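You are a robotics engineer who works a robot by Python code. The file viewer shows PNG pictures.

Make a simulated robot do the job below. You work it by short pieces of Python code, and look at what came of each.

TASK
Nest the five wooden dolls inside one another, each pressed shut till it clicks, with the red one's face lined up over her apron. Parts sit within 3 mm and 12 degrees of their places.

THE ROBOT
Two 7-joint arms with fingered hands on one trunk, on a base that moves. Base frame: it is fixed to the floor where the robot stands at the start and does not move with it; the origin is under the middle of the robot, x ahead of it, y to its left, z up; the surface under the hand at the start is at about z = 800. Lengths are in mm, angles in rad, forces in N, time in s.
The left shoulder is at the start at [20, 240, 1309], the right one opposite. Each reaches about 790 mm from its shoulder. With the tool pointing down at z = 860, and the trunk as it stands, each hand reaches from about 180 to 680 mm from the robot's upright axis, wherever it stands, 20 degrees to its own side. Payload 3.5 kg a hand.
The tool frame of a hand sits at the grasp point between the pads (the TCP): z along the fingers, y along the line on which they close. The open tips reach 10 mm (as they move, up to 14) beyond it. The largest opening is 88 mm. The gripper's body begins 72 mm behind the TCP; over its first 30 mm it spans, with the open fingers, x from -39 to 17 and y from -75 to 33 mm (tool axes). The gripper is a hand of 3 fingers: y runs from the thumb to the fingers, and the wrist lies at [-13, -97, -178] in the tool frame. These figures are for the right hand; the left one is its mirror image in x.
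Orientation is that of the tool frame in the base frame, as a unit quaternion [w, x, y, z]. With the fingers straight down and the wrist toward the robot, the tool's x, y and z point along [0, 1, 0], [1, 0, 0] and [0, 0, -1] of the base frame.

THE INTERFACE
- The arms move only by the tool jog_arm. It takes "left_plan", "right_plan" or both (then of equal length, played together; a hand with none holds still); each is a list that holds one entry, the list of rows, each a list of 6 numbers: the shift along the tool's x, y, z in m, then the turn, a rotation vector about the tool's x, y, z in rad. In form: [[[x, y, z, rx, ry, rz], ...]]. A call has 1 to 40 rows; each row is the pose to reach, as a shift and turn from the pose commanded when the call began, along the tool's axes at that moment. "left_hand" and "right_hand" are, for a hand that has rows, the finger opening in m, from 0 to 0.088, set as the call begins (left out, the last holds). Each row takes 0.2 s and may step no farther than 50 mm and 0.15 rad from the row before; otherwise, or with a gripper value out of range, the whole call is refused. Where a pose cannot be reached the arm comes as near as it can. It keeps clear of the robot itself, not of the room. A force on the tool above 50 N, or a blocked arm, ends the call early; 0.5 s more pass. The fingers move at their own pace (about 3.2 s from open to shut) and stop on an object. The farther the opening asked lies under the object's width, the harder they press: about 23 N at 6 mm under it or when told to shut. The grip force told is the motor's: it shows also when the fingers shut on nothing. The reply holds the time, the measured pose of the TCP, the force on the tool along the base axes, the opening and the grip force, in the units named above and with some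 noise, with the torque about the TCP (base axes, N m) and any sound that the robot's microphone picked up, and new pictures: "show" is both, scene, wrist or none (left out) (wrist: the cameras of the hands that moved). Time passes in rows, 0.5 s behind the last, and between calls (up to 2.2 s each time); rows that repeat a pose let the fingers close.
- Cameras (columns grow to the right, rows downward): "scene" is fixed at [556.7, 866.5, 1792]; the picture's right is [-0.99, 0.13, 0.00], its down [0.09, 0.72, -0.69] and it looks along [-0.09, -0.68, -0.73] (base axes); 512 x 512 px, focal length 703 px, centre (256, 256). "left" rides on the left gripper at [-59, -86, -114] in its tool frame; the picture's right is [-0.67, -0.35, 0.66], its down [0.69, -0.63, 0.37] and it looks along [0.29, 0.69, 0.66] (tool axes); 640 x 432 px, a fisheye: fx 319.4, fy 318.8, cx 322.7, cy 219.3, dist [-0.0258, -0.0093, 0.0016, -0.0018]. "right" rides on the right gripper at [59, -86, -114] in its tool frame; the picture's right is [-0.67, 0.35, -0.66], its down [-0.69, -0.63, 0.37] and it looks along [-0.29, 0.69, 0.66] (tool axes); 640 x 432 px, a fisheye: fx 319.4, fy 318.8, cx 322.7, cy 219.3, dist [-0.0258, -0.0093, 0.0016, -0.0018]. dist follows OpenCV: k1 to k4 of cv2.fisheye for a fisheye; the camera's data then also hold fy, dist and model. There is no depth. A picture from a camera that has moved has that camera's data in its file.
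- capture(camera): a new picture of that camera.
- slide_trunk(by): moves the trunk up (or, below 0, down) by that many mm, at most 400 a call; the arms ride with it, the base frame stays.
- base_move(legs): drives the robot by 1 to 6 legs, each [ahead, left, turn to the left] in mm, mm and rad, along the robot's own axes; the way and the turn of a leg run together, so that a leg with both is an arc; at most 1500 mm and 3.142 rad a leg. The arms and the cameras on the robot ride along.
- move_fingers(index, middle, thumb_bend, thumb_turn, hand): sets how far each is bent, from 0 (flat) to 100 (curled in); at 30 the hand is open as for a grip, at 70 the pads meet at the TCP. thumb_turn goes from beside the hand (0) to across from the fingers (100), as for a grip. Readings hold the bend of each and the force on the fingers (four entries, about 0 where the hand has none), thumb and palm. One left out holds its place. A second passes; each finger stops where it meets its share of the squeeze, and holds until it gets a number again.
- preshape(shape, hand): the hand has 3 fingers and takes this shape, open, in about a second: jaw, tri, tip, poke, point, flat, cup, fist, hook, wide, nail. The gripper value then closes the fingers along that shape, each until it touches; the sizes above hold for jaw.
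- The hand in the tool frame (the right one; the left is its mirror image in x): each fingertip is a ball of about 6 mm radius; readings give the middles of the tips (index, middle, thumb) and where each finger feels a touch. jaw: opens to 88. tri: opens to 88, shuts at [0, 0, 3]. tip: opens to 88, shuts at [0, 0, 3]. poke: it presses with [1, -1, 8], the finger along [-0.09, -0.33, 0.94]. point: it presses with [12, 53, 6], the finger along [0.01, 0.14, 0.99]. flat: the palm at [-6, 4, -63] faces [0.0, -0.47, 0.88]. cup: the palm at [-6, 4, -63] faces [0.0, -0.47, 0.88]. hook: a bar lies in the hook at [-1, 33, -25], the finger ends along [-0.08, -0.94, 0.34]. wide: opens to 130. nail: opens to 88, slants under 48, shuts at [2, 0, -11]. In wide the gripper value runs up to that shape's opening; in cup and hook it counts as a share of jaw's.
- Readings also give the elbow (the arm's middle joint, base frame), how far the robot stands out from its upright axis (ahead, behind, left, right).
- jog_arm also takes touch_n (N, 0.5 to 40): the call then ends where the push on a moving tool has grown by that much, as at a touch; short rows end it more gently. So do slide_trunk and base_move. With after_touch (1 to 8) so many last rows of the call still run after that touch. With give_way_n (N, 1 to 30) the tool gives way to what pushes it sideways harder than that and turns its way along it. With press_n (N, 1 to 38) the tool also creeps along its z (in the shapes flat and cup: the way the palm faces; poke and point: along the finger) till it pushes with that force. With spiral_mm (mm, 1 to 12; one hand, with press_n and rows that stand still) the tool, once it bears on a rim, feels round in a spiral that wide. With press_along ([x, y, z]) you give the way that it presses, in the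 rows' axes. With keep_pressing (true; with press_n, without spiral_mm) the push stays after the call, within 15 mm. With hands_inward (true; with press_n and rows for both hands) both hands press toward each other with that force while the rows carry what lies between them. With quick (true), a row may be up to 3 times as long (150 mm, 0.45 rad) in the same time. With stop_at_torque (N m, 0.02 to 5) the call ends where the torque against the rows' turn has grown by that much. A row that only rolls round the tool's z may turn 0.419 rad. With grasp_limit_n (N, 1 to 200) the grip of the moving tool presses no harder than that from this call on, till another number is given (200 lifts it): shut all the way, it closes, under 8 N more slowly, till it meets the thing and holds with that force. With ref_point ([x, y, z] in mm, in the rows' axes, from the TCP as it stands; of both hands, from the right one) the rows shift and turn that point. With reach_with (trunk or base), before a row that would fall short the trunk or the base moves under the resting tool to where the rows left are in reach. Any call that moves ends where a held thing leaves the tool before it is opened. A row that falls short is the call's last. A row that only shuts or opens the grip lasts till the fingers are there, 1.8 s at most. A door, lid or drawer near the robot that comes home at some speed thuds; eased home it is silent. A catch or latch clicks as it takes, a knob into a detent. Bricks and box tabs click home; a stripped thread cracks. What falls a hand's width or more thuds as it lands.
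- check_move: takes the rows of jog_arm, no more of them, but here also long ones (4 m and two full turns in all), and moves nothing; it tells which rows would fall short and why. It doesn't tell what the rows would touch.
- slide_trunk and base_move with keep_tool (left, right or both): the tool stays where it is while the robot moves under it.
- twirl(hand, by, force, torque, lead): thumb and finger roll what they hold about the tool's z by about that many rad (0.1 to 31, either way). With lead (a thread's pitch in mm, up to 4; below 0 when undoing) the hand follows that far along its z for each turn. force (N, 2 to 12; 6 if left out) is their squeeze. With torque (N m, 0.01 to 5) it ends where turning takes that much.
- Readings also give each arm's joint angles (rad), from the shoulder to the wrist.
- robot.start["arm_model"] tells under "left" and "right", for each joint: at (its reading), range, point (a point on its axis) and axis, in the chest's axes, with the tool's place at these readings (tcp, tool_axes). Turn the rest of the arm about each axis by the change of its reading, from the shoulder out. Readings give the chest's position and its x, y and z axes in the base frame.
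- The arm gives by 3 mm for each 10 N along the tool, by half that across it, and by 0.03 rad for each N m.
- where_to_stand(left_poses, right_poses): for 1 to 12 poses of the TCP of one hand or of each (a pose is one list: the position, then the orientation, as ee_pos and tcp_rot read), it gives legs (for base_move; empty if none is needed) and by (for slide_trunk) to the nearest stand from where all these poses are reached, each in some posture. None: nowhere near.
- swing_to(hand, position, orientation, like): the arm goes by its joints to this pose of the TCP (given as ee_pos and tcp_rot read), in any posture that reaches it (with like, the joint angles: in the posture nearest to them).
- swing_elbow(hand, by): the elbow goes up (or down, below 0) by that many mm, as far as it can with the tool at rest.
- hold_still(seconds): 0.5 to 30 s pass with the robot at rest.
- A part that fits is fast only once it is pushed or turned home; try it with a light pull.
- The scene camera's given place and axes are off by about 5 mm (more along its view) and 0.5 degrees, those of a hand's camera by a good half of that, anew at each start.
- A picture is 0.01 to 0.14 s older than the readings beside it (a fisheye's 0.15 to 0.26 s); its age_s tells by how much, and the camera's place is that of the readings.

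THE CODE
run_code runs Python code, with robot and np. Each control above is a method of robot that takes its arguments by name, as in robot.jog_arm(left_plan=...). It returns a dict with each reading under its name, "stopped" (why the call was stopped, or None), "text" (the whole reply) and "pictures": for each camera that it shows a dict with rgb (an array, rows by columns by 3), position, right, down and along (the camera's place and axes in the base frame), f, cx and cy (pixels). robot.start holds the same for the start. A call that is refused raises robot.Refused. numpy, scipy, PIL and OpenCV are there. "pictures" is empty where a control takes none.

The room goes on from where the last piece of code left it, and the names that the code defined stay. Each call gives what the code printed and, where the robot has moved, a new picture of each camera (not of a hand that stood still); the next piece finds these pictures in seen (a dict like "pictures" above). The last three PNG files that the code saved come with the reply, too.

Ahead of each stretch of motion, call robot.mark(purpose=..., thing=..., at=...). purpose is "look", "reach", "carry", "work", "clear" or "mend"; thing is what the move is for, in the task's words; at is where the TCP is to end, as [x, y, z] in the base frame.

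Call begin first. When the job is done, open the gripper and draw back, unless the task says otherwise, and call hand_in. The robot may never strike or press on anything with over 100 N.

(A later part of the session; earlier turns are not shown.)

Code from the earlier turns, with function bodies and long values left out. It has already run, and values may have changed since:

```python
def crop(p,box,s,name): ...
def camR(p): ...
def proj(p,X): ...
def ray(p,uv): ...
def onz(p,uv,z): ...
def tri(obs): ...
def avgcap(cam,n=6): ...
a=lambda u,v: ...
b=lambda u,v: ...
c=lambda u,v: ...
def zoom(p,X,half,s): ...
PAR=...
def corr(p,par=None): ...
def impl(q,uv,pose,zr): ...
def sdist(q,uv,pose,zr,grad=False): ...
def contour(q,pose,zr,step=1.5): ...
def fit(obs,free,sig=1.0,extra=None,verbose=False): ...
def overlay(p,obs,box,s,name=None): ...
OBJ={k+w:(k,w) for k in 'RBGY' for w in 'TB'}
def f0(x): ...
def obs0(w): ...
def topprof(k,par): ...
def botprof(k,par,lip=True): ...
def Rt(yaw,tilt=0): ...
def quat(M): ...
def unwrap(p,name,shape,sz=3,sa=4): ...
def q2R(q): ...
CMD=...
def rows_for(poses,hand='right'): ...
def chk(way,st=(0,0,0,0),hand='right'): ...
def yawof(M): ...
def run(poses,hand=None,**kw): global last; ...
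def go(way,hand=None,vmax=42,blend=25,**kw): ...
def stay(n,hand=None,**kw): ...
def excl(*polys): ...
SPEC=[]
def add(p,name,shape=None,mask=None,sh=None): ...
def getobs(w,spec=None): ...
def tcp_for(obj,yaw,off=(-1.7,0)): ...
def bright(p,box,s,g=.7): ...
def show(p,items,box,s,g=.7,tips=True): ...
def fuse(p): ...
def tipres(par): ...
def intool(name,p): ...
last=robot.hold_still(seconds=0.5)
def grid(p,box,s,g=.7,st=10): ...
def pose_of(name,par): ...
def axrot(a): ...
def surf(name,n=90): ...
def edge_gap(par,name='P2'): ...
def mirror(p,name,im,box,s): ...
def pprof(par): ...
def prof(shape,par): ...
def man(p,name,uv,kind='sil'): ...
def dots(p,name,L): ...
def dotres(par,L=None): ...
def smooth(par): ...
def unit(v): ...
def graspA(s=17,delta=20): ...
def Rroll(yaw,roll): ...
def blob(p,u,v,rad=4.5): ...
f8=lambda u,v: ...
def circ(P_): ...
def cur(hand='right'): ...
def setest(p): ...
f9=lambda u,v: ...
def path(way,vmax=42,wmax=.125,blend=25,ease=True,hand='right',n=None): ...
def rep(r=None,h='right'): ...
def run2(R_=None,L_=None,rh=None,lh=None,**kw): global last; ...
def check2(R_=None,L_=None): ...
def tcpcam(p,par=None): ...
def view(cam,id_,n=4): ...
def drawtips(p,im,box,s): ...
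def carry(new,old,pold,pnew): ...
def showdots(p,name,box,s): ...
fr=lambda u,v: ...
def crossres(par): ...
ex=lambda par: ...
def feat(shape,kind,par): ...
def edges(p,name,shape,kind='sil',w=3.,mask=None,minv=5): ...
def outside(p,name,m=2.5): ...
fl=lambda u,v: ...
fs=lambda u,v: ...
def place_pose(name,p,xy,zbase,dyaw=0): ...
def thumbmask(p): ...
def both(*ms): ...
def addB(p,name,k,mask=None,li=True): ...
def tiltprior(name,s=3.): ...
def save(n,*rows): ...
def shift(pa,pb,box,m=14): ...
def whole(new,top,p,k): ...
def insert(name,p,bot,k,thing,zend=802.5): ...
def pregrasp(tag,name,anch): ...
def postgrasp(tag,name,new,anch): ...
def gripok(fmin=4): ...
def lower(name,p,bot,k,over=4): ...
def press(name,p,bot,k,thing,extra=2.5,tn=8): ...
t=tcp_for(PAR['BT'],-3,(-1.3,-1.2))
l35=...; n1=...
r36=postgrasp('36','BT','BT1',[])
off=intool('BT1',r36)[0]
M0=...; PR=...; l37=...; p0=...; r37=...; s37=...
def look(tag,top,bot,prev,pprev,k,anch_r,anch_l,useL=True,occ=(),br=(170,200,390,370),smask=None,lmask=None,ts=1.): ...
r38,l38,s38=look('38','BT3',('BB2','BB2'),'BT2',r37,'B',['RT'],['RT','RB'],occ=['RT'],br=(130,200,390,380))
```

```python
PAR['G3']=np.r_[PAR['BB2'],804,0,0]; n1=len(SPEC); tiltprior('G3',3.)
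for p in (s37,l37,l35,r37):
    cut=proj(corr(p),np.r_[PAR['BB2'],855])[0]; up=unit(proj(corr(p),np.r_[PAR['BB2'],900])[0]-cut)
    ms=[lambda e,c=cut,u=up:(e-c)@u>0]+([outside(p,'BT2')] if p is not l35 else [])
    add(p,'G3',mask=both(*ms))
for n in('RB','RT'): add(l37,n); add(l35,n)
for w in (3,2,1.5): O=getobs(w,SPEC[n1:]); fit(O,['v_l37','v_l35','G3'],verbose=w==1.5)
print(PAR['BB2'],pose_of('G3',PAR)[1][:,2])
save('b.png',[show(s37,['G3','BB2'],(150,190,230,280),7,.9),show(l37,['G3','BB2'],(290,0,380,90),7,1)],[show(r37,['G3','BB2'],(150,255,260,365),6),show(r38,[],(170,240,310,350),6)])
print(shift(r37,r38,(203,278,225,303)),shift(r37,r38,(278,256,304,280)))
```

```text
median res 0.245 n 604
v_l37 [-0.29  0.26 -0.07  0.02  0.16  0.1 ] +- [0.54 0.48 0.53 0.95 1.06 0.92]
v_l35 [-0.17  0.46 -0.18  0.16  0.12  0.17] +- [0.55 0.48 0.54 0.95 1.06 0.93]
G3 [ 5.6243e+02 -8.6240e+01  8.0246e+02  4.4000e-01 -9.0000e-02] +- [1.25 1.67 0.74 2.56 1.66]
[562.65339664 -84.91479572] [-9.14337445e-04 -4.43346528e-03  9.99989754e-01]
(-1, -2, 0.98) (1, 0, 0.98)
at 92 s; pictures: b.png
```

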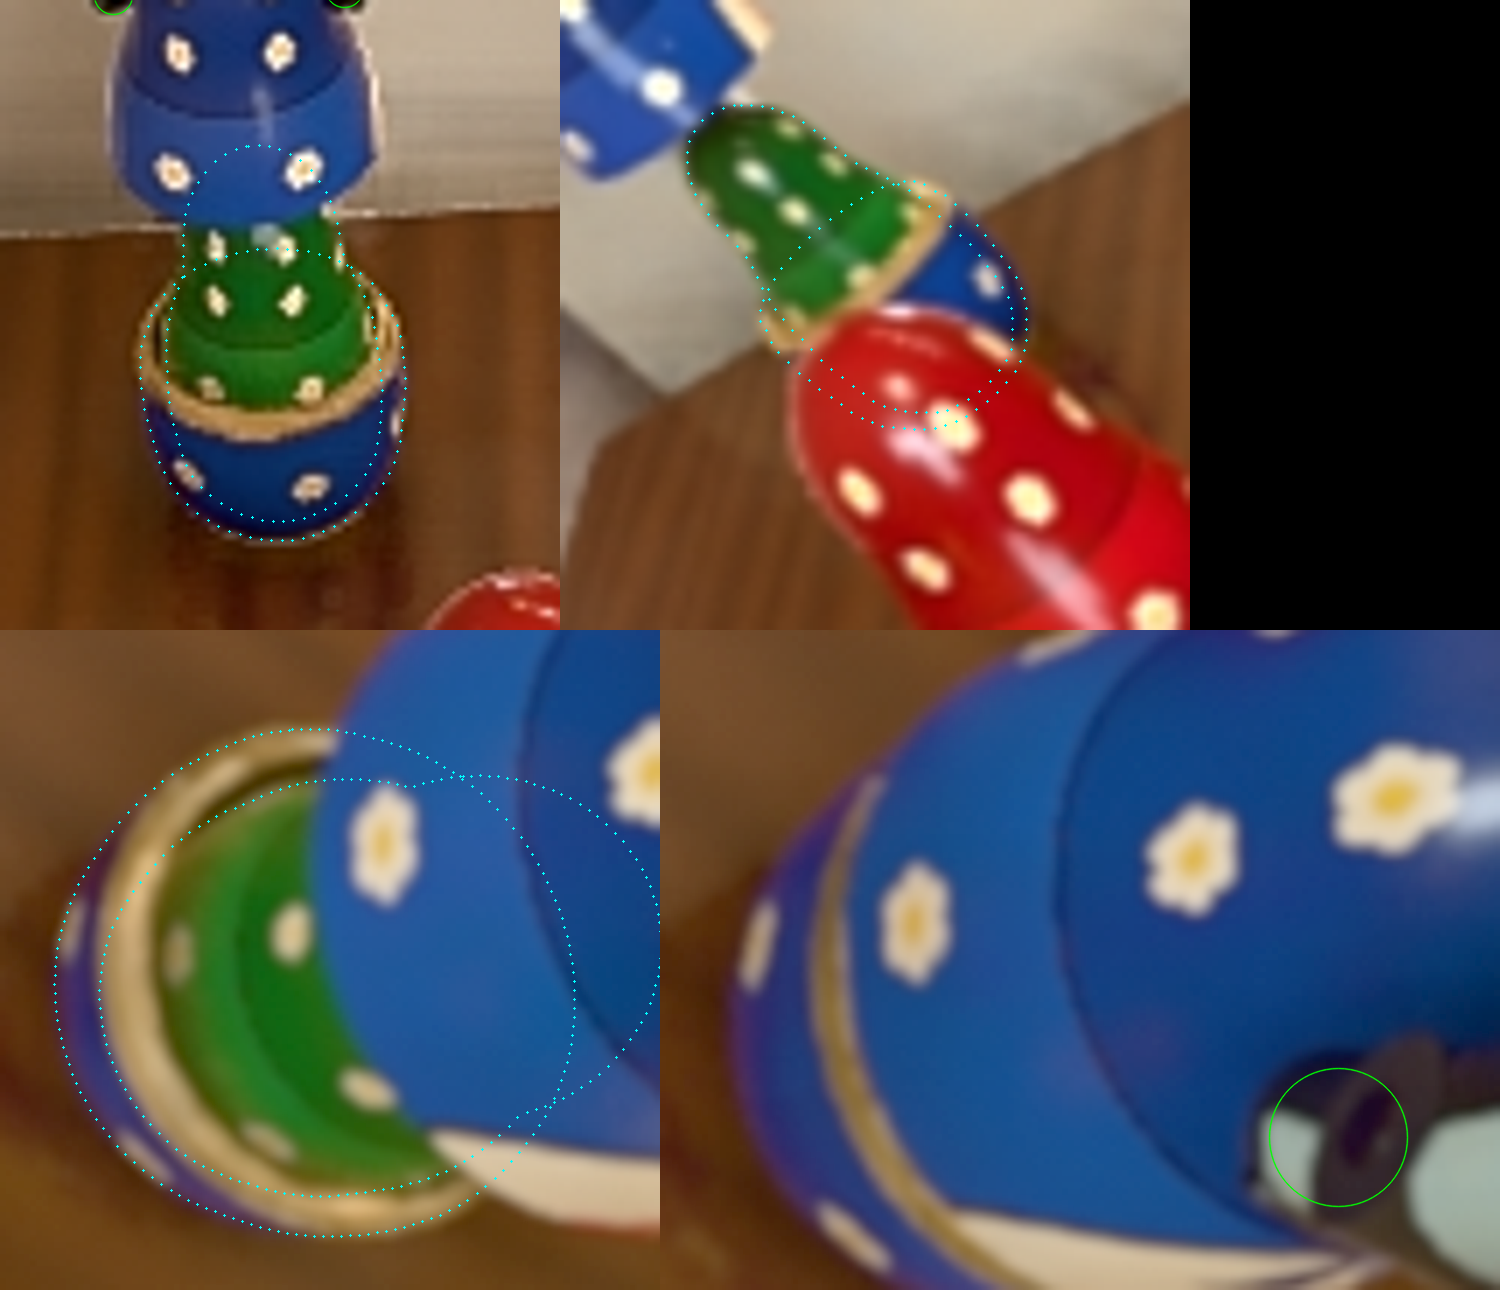

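```python
def press(name,p,bot,k,thing,extra=2.5,tn=8):
    setest(p); p0,M0=cur(); o=pose_of(name,PAR)[0]; h=o[2]-PAR['tz'][0]-PAR['s'+k][2]; p1,M1=place_pose(name,p,PAR[bot],o[2])
    robot.mark(purpose='work',thing=thing,at=[float(v) for v in p1+[0,0,-h]])
    n=int(np.ceil((h+extra)/1.6)); zs=(h+extra)*(np.arange(1,n+1)/n)
    run2([(p1+[0,0,-z],M1) for z in zs],touch_n=tn)
PAR['BT3'][3:]*=.85
press('BT3',r38,'BB2','B','blue doll, pressed shut')
r39,l39,s39=look('39','BT4',('BB2','BB3'),'BT3',r38,'B',['RT'],['RT','RB'],occ=['RT'],br=(130,200,390,380))
```

```text
right t 93.6 pos [564.4, -82.2, 908.0] yaw -11.9 zax [ 0.001 -0.017] F [0.8, 0.7, 6.2] M [0.01, 0.05, -0.01] open 42.4 grip 12.1 ff [7.4, 6.3, 0.0, 0.0, 12.6, 0.1] tips [[4.2, 26.8, 4.0], [-8.9, 27.6, 3.2], [0.1, -29.4, 1.6]] elb [207.4, -199.2, 1062.9] stop None
    right_touch : [[2.3, 23.9, 3.2], [-8.7, 24.3, 4.0], [0.4, -24.8, 3.5]]
    heard : snap
median res 0.211 n 768
v_r39 [-0.27  0.22 -0.24  0.3  -0.07 -0.19] +- [0.23 0.26 0.4  1.11 1.07 1.04]
v_l39 [-0.38  0.49 -0.14 -0.21  0.19  0.3 ] +- [0.54 0.46 0.53 0.91 1.05 0.88]
BT4 [ 5.6262e+02 -8.4350e+01  8.5241e+02 -2.4000e-01  1.4500e+00] +- [0.21 0.21 0.4  0.44 0.53]
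BB3 [563.05 -85.19] +- [0.21 0.21]
offset [-0.44  0.84] z over table 51.58 over seat 0.78 axis [ 0.006 -0.004  1.   ] in tool [array([-1.595, -1.146, 54.88 ]), array([-0.018,  0.011, -1.   ])]
at 94 s; pictures: scene, right, a.png
```

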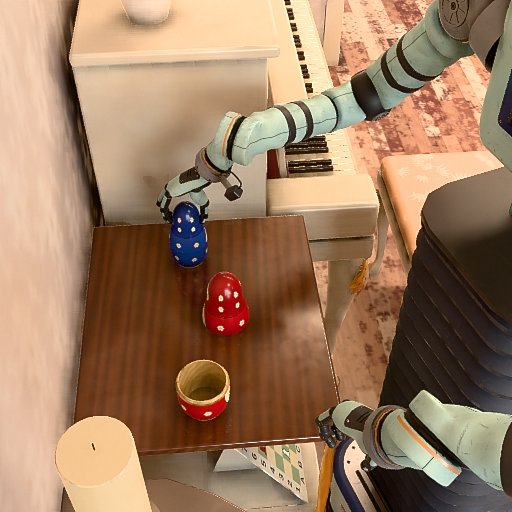

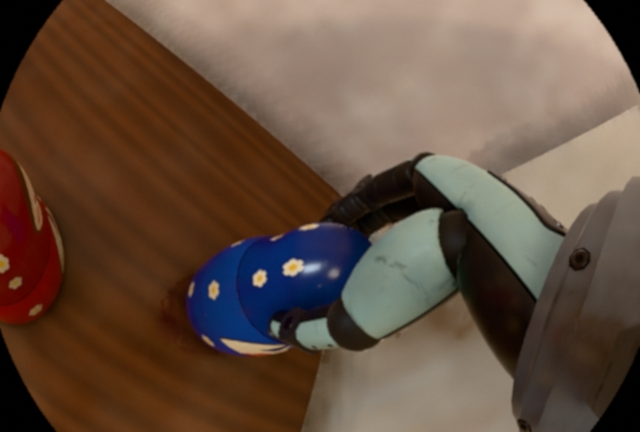

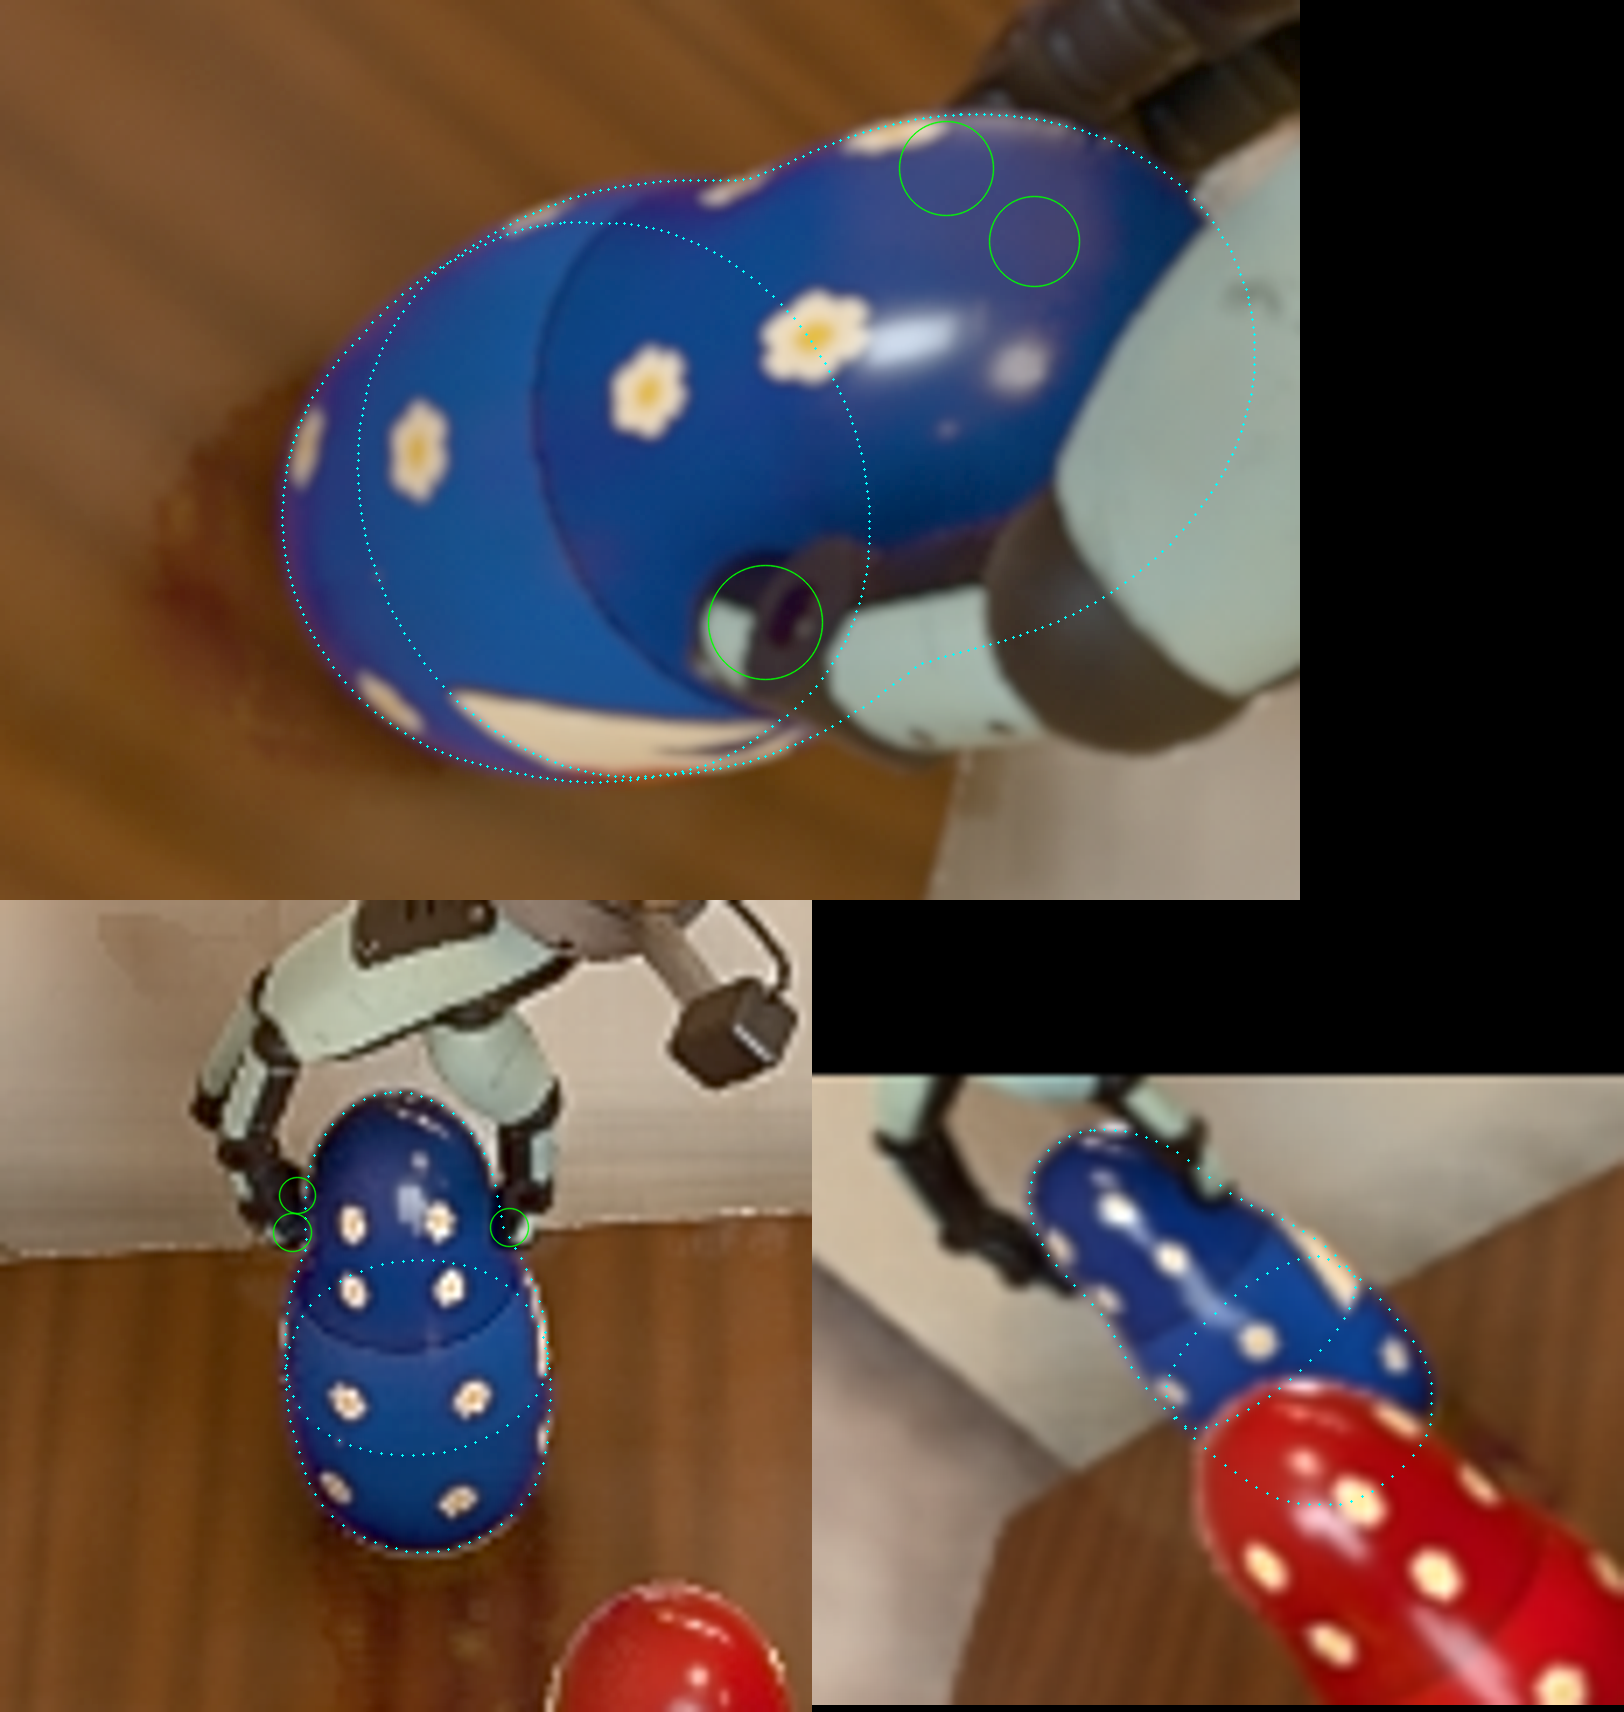

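```python
PAR['sB'][2]=51.2
whole('B0','BT4',r39,'B'); p0,M0=cur()
pa,Ma=place_pose('B0',r39,PAR['RB'],877,dyaw=37)
robot.mark(purpose='work',thing='blue doll, light pull to check the fit',at=[float(v) for v in p0+[0,0,9]])
run2(path([(*(p0+[0,0,11]),M0)],vmax=8))
r40=view('right','r40',2); sh=shift(r39,r40,(200,330,240,348)); sh2=shift(r39,r40,(203,255,305,305)); print(sh,sh2)
if max(abs(sh[0]),abs(sh[1]))<=2 and sh[2]>.88:
    PR=path([(p0[0]+14,p0[1]+18,960,M0,32),(612,65,990,8),(pa[0]+6,pa[1]-18,992,Ma),(*pa,Ma,22)],vmax=34,blend=30)
    if check2(PR):
        robot.mark(purpose='carry',thing='blue doll into the red bottom',at=[float(pa[0]),float(pa[1]),910])
        run2(PR)
        r41,l41,s41=look('41','B1',('RB','RB1'),'B0',r39,'R',[],['RT'],br=(110,190,390,380),ts=2,lmask=excl([(230,150),(285,180),(300,196),(345,232),(230,260)]))
```

```text
right t 94.6 pos [562.9, -83.7, 915.3] yaw -11.9 zax [-0.003 -0.018] F [0.7, 0.2, -1.4] M [-0.02, 0.01, 0.0] open 42.4 grip 12.8 ff [6.7, 5.5, 0.0, 0.0, 11.8, 0.0] tips [[4.2, 26.8, 4.0], [-9.3, 28.5, 3.8], [0.1, -29.4, 1.6]] elb [211.0, -201.5, 1063.1] stop None
    right_touch : [[2.8, 23.7, 3.3], [-8.8, 23.9, 4.0], [-0.1, -24.9, 3.0]]
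(-1, -1, 0.99) (0, 0, 0.99)
every row is in reach
right t 98.2 pos [562.5, 244.7, 983.8] yaw 25.4 zax [ 0.015 -0.01 ] F [-0.1, -0.4, -1.3] M [0.01, 0.02, -0.03] open 42.9 grip 12.8 ff [6.9, 5.6, 0.1, 0.1, 12.0, 0.0] tips [[4.2, 26.8, 4.0], [-8.1, 27.6, 2.1], [0.1, -29.4, 1.6]] elb [316.0, -33.7, 1083.3] stop None
    right_touch : [[3.3, 24.1, 3.6], [-9.2, 24.7, 3.4], [0.1, -24.9, 2.9]]
median res 0.3 n 965
v_r41 [-0.47 -0.44 -0.92 -0.05  0.44 -0.1 ] +- [0.32 0.35 0.41 1.1  1.1  1.19]
v_l41 [-0.54  0.81  0.02 -0.    0.36  0.3 ] +- [0.51 0.51 0.51 0.93 1.05 0.97]
B1 [ 5.6329e+02  2.4205e+02  8.7498e+02  6.8000e-01 -9.2000e-01] +- [0.23 0.28 0.32 0.29 0.29]
RB1 [561.33 240.92] +- [0.18 0.23]
offset [1.95 1.13] z over table 74.16 over seat 13.48 axis [-0.002 -0.01   1.   ] in tool [array([ 6.80000e-02, -4.15000e-01,  1.06764e+02]), array([-0.025,  0.001, -1.   ])]
at 98 s; pictures: scene, right, a.png
```

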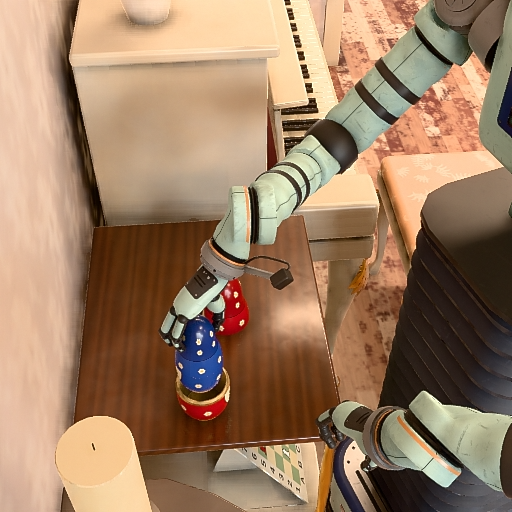

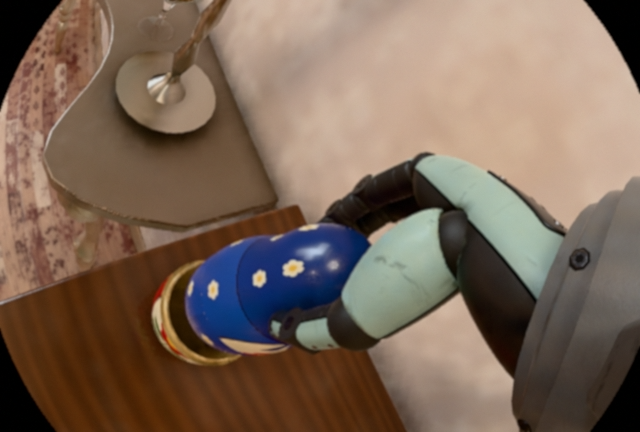

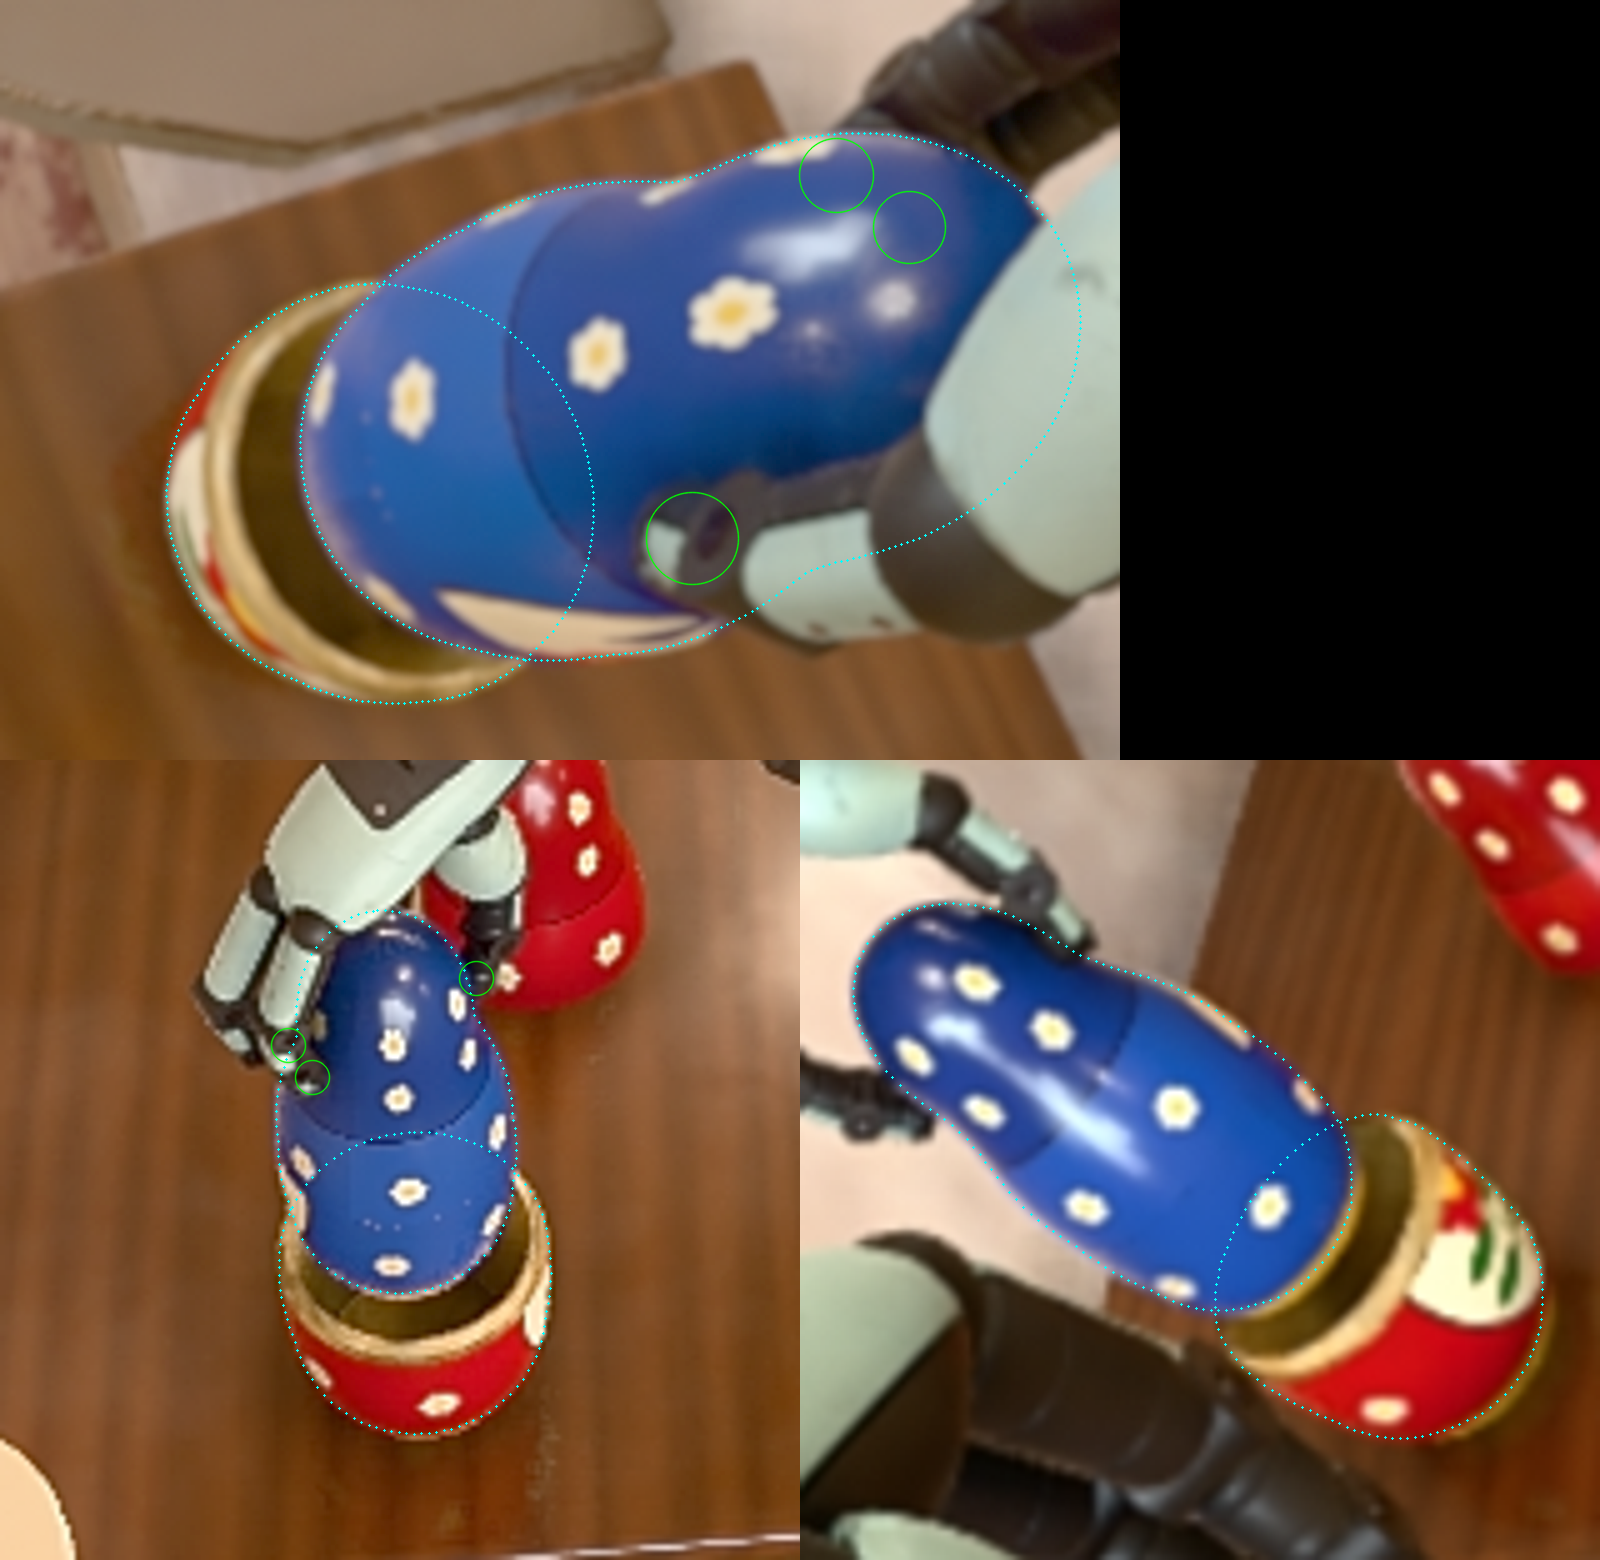

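```python
insert('B1',r41,'RB1','R','blue doll into the red bottom')
LM=excl([(230,150),(285,180),(300,196),(345,232),(230,260)])
r42=view('right','r42'); s42=view('scene','s42'); l42=view('left','l42'); carry('B2','B1',r41,r42); tiltprior('B2',1.); PAR['RB2']=PAR['RB1'].copy(); OBJ['RB2']=('R','B')
n1=len(SPEC)
for p,m in ((r42,thumbmask(r42)),(s42,lambda e:e[:,1]>362),(l42,LM)):
    add(p,'B2',mask=both(m,outside(p,'RB2',0))); addB(p,'RB2','R',both(m,lambda e,p=p:(sdist(corr(p),e,pose_of('B2',PAR),tuple(a[prof(('B','D'),PAR)[0]>70] for a in prof(('B','D'),PAR)))>2)),li=False)
add(l42,'RT',mask=outside(l42,'B2'))
for w in (4,2.5,1.5): O=getobs(w,SPEC[n1:]); fit(O,['v_r42','v_l42','B2','RB2'],verbose=w==1.5)
print(pose_of('B2',PAR)[1][:,2])
save('a.png',show(r42,['B2','RB2'],(130,200,390,380),5),[show(s42,['B2','RB2'],(150,320,260,430),6,.9),show(l42,['B2','RB2'],(240,95,370,215),6,1)])
```

```text
right t 102.7 pos [561.2, 244.8, 911.2] yaw 25.3 zax [ 0.014 -0.023] F [0.2, 0.3, -0.7] M [-0.05, 0.0, -0.04] open 42.9 grip 12.7 ff [7.0, 5.4, 0.0, 0.0, 12.3, 0.1] tips [[4.2, 26.8, 4.0], [-8.1, 27.6, 2.1], [0.1, -29.4, 1.6]] elb [304.2, -40.7, 1073.7] stop stopped in row 18 (right hand): the force on the tool changed by as much as was asked; the commanded pose now lies on the row's line, as far along as the tool got
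    right_touch : [[3.1, 23.9, 2.6], [-8.7, 24.1, 3.2], [0.1, -25.0, 2.8]]
    stopped in row 18 (right hand) : the force on the tool changed by as much as was asked; the commanded pose now lies on the row's line, as far along as the tool got
[560.44595426 243.43071835 909.23115603]
median res 0.242 n 717
v_r42 [-0.14 -1.83 -0.32 -0.41  0.21 -0.34] +- [0.29 0.32 0.32 1.14 1.1  1.19]
v_l42 [-0.34  0.74 -0.32 -0.06  0.48  0.23] +- [0.55 0.55 0.53 0.97 1.08 0.98]
B2 [ 5.6225e+02  2.4076e+02  8.0430e+02  1.5000e-01 -4.4000e-01] +- [1.02 0.79 0.39 0.84 0.75]
RB2 [561.22 241.01] +- [0.2  0.24]
[-0.00239778 -0.00378801  0.99998995]
at 103 s; pictures: scene, right, a.png
```

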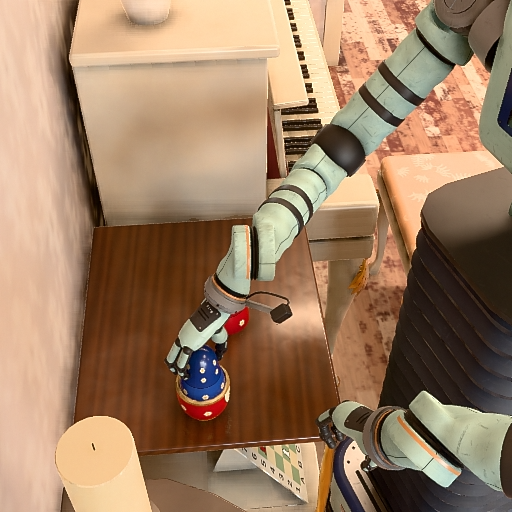

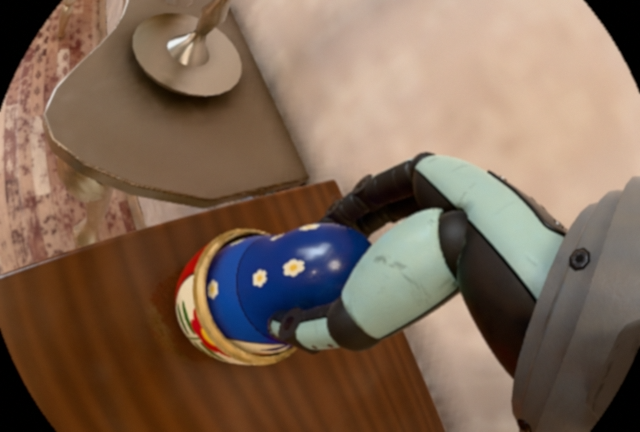

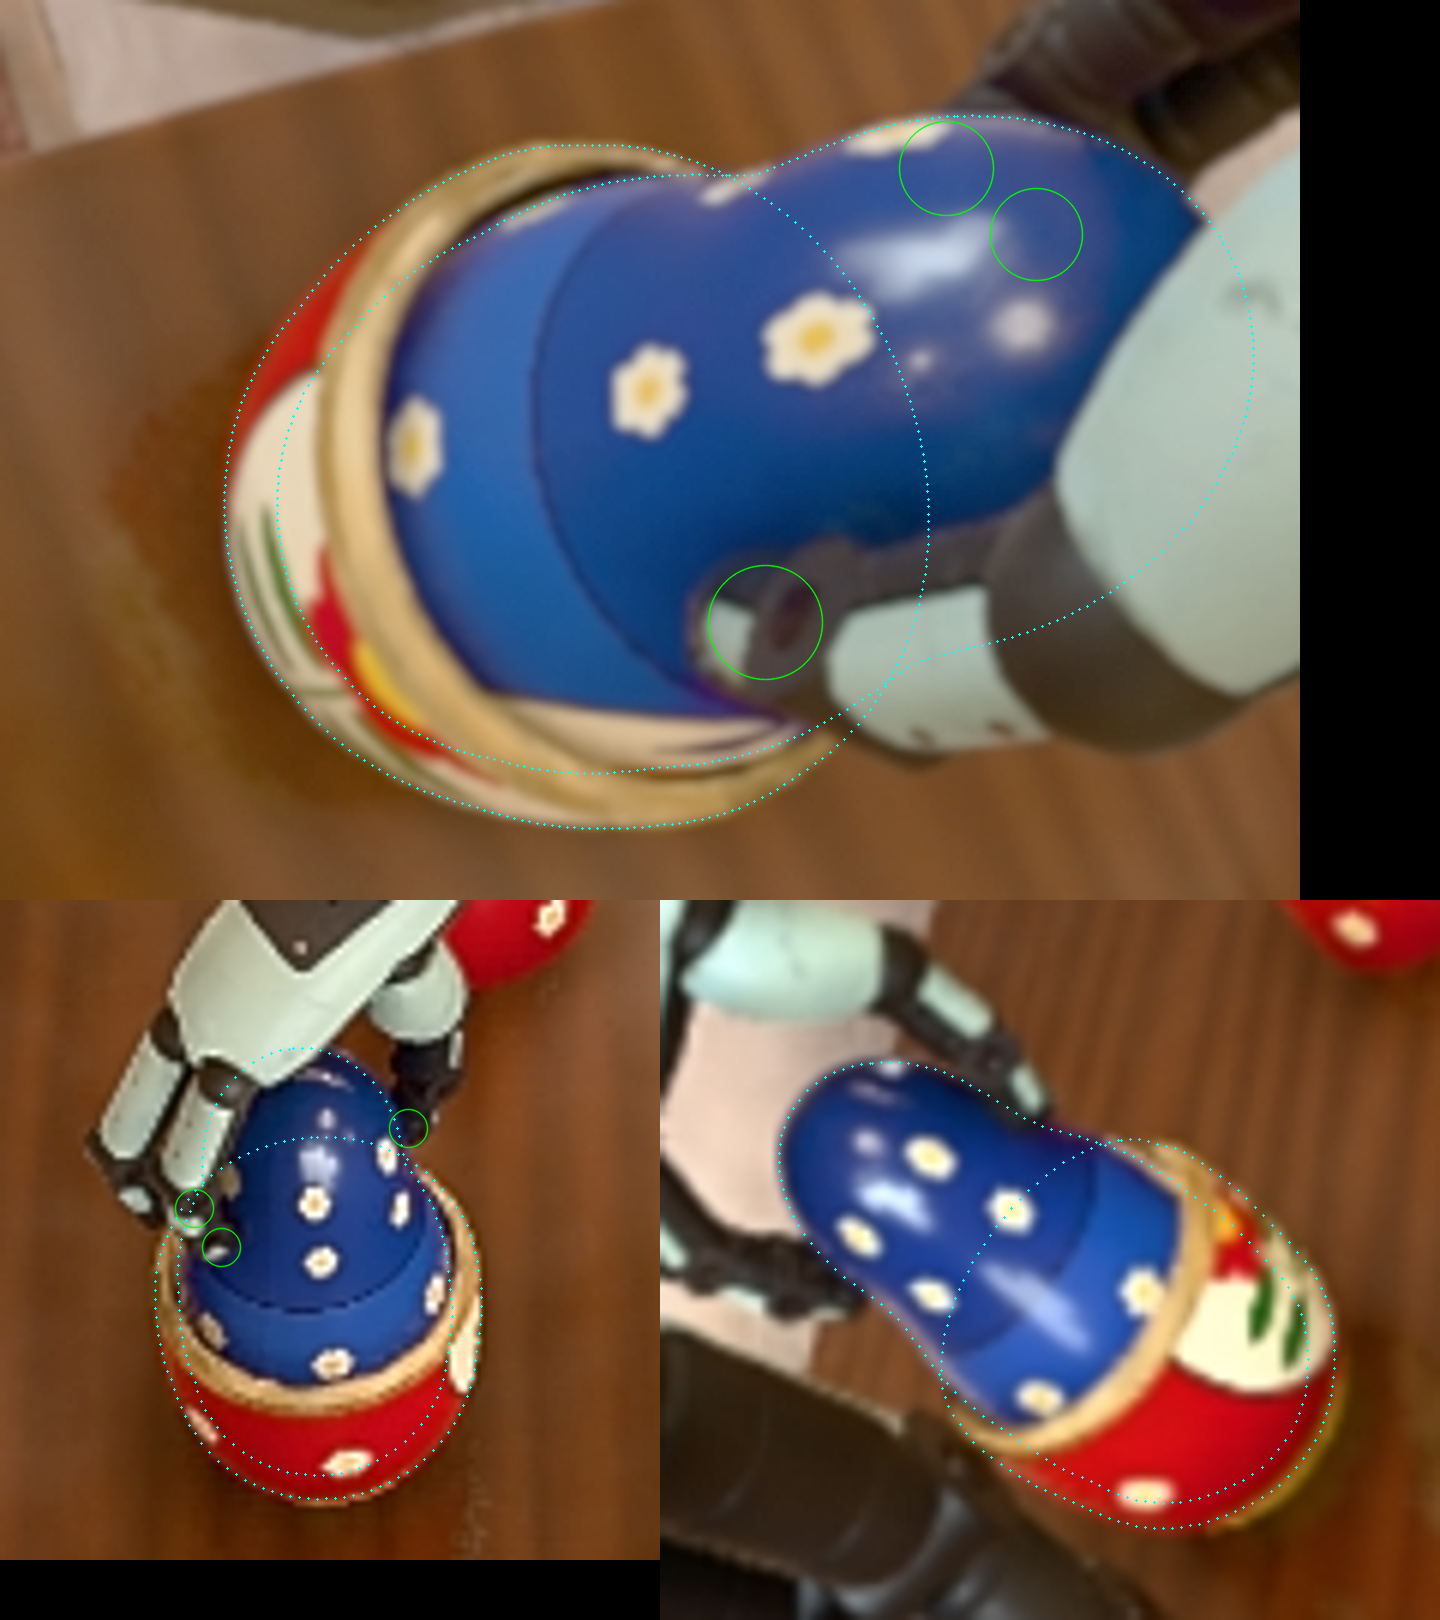

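```python
def boxd(P_):
    P_=np.atleast_2d(P_); return np.linalg.norm(np.maximum(0,np.c_[381-P_[:,0],P_[:,1]+200+.045*np.maximum(P_[:,0]-381,0),P_[:,2]-1175]),axis=1)
def clearance(poses,dy=0):
    Sh=np.array(last['chest position'])+np.array(last['chest axes']).T@[43.1,-241,1.6]+[0,dy,0]; out=[]
    for p,M in poses:
        W=p+M@[-13,-97,-178]; D=np.linalg.norm(W-Sh); u=(W-Sh)/D; a_=(302.5**2-287.3**2+D*D)/(2*D); rr=np.sqrt(max(302.5**2-a_*a_,0))
        o=unit(np.cross(u,[0,0,1])); dn=np.cross(u,o); best=1e9
        for sw in np.radians(np.arange(20,150,5)):
            E=Sh+a_*u+rr*(np.sin(sw)*o+np.cos(sw)*dn); t=np.linspace(0,1,12)[:,None]
            best=min(best,boxd(E)[0]-55,boxd(E+t*(W-E)).min()-45)
        out.append(round(best))
    return out
print(np.array(last['chest position'])+np.array(last['chest axes']).T@[43.1,-241,1.6])
p0,M0=cur(); CMD['right']=cur()
for y0 in (110,125,140):
    t=tcp_for(PAR['RT'],y0,(-1.3,-1.2))
    W=[(p0[0],p0[1],966,M0,24),(552,215,985,70),(530,150,965,y0-12),(t[0],t[1],928,y0),(t[0],t[1],868.5,y0,20)]
    PR=path(W,vmax=38,wmax=.135,blend=20); print(y0,len(PR),clearance(PR),min(clearance(PR,100)))
    W2=W+[(t[0]+6,t[1]+25,930,y0),(535,150,1015,y0-25),(555,220,1030,y0-85),(561,241,1024,y0-149),(561,241,929,y0-149)]
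    P2=path(W2,vmax=38,wmax=.135,blend=20); print(clearance(P2[len(PR)-2:]))
    print(robot.check_move(right_plan=[rows_for(P2[::2]+P2[-1:])])['text'].split('\n')[0])
```

```text
[ 111.12755  -52.79974 1308.5494 ]
110 19 [79, 74, 68, 55, 44, 35, 28, 24, 19, 8, 0, -6, -16, -22, -21, -20, -22, -22, -21] 32
[-22, -22, -21, -22, -22, -19, -18, -17, -14, -8, 0, 11, 24, 39, 52, 65, 79, 93, 109, 125, 142, 158, 167, 171, 177, 181]
every row is in reach
125 21 [79, 74, 68, 55, 44, 35, 28, 24, 21, 16, 13, 11, 11, 13, 4, -12, -19, -18, -13, -8, -5] 36
[-8, -9, -10, -11, -8, -7, -8, -8, -6, -2, 4, 13, 24, 34, 43, 55, 68, 82, 97, 113, 130, 139, 142, 146, 149]
every row is in reach
140 23 [79, 74, 68, 55, 44, 35, 28, 24, 22, 19, 19, 20, 23, 28, 34, 40, 31, 12, -1, 2, 11, 17, 22] 48
[18, 16, 14, 13, 15, 14, 10, 7, 6, 7, 9, 14, 21, 26, 32, 39, 49, 61, 74, 88, 103, 112, 115, 118, 121]
every row is in reach
at 103 s; pictures: scene
```

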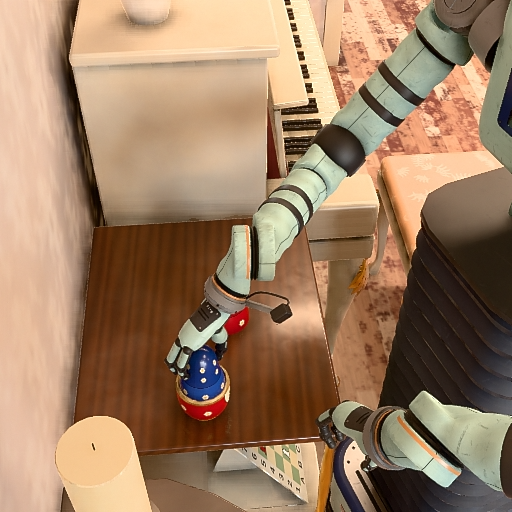

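```python
p0,M0=cur()
PR=[(p0,M0)]*2+path([(p0[0],p0[1],968,M0,24),(545,185,982,45)],vmax=38,blend=16)
robot.mark(purpose='clear',thing='blue doll',at=[545,185,982])
run2(PR,rh=80)
robot.mark(purpose='reach',thing='red top',at=[508,66,868.5])
last=robot.base_move(legs=[[28,117,0]],keep_tool='right'); rep(); print(last['robot x, y, heading'],last['left_ee_pos'])
```

```text
right t 106.0 pos [544.0, 184.1, 982.9] yaw 45.0 zax [ 0.004 -0.002] F [0.4, 0.1, 0.7] M [0.02, 0.02, 0.04] open 80.2 grip 0.0 ff [0.1, 0.2, 0.0, 0.1, 0.0, 0.0] tips [[5.1, 46.2, 3.0], [-8.7, 45.9, 4.3], [-0.1, -47.6, 2.0]] elb [308.4, -113.7, 1084.8] stop None
right t 109.2 pos [543.9, 183.3, 983.2] yaw 45.0 zax [ 0.002 -0.001] F [0.6, 0.2, 0.3] M [-0.02, 0.01, 0.01] open 80.2 grip 0.0 ff [0.1, 0.1, 0.0, 0.0, 0.0, 0.0] tips [[5.1, 46.2, 3.0], [-8.7, 45.9, 4.3], [-0.1, -47.6, 2.0]] elb [271.8, -79.0, 1101.3] stop None
[25.8, 295.5, 0.257] [385.7, 571.4, 989.8]
at 109 s; pictures: scene, right, left
```

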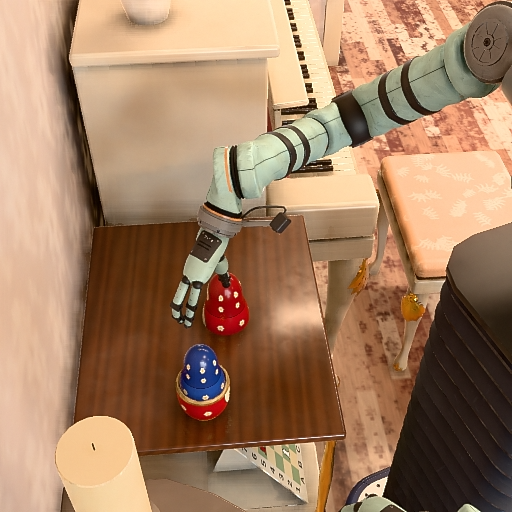

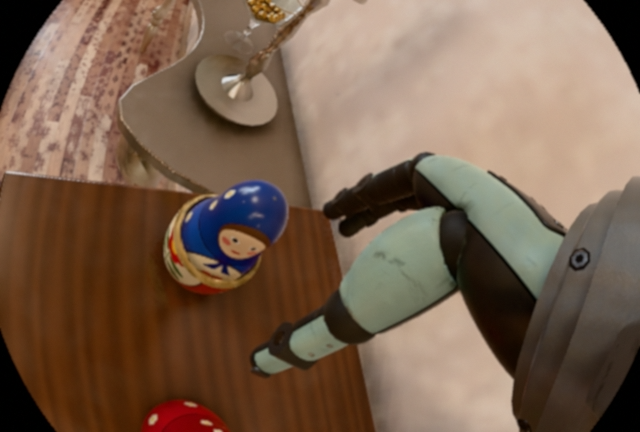

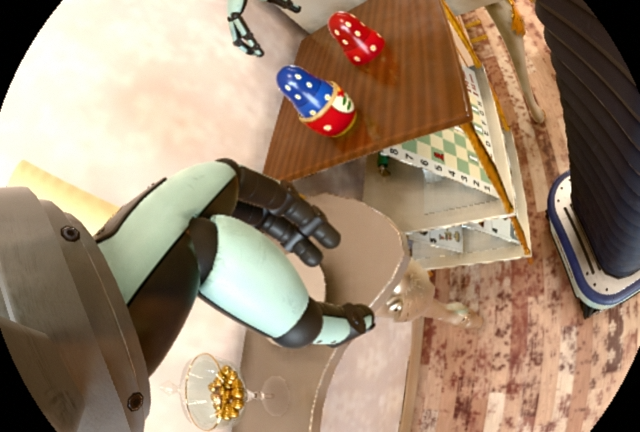

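```python
s43=view('scene','s43'); l43=view('left','l43'); r43=view('right','r43')
y0=118; t=tcp_for(PAR['RT'],y0,(-1.3,-1.0))
W=[(t[0]+5,t[1]+14,945,y0-10),(t[0],t[1],918,y0,24),(t[0],t[1],868.5,y0,20)]
PR=path(W,vmax=38,wmax=.13,blend=18); cl=clearance(PR); print(len(PR),cl)
W2=W+[(t[0]+4,t[1]+15,930,y0-15),(525,130,1018,y0-65),(555,225,1032,y0-135),(561,241,1024,y0-149),(561,241,929,y0-149)]
P2=path(W2,vmax=38,wmax=.135,blend=20); print(clearance(P2[len(PR)-2:]))
if min(cl)>20 and check2(P2[::2]+P2[-1:]) and check2(PR):
    robot.mark(purpose='reach',thing='red top',at=[float(t[0]),float(t[1]),868.5])
    run2(PR)
    r44=pregrasp('44','RT',[]); s44=view('scene','s44'); l44=view('left','l44')
    save('b.png',[show(s44,['RT'],(180,240,280,345),7,.9),show(l44,['RT'],(300,0,400,80),7,1)])
```

```text
14 [47, 47, 47, 48, 48, 48, 47, 47, 47, 47, 49, 52, 56, 58]
[53, 47, 47, 45, 46, 49, 52, 56, 59, 56, 52, 48, 47, 49, 55, 66, 82, 101, 122, 142, 153, 156, 160, 163]
every row is in reach
every row is in reach
right t 113.1 pos [507.8, 65.9, 868.3] yaw 118.0 zax [0.004 0.001] F [-0.3, 0.2, -0.1] M [0.03, 0.01, 0.03] open 80.2 grip 0.1 ff [0.0, 0.1, 0.0, 0.1, 0.1, 0.0] tips [[5.1, 46.2, 3.0], [-8.7, 45.9, 4.3], [-0.1, -47.6, 2.0]] elb [290.4, -77.7, 1116.3] stop None
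median res 0.218 n 202
v_r44 [-0.91 -0.36  1.37 -0.16  0.32  0.16] +- [0.21 0.25 0.26 1.16 1.03 1.19]
(array([-1.18403382, -0.19425444, 68.36368852]), array([-0.00435926, -0.00320689, -0.99998536]))
at 113 s; pictures: scene, right, a.png, b.png
```

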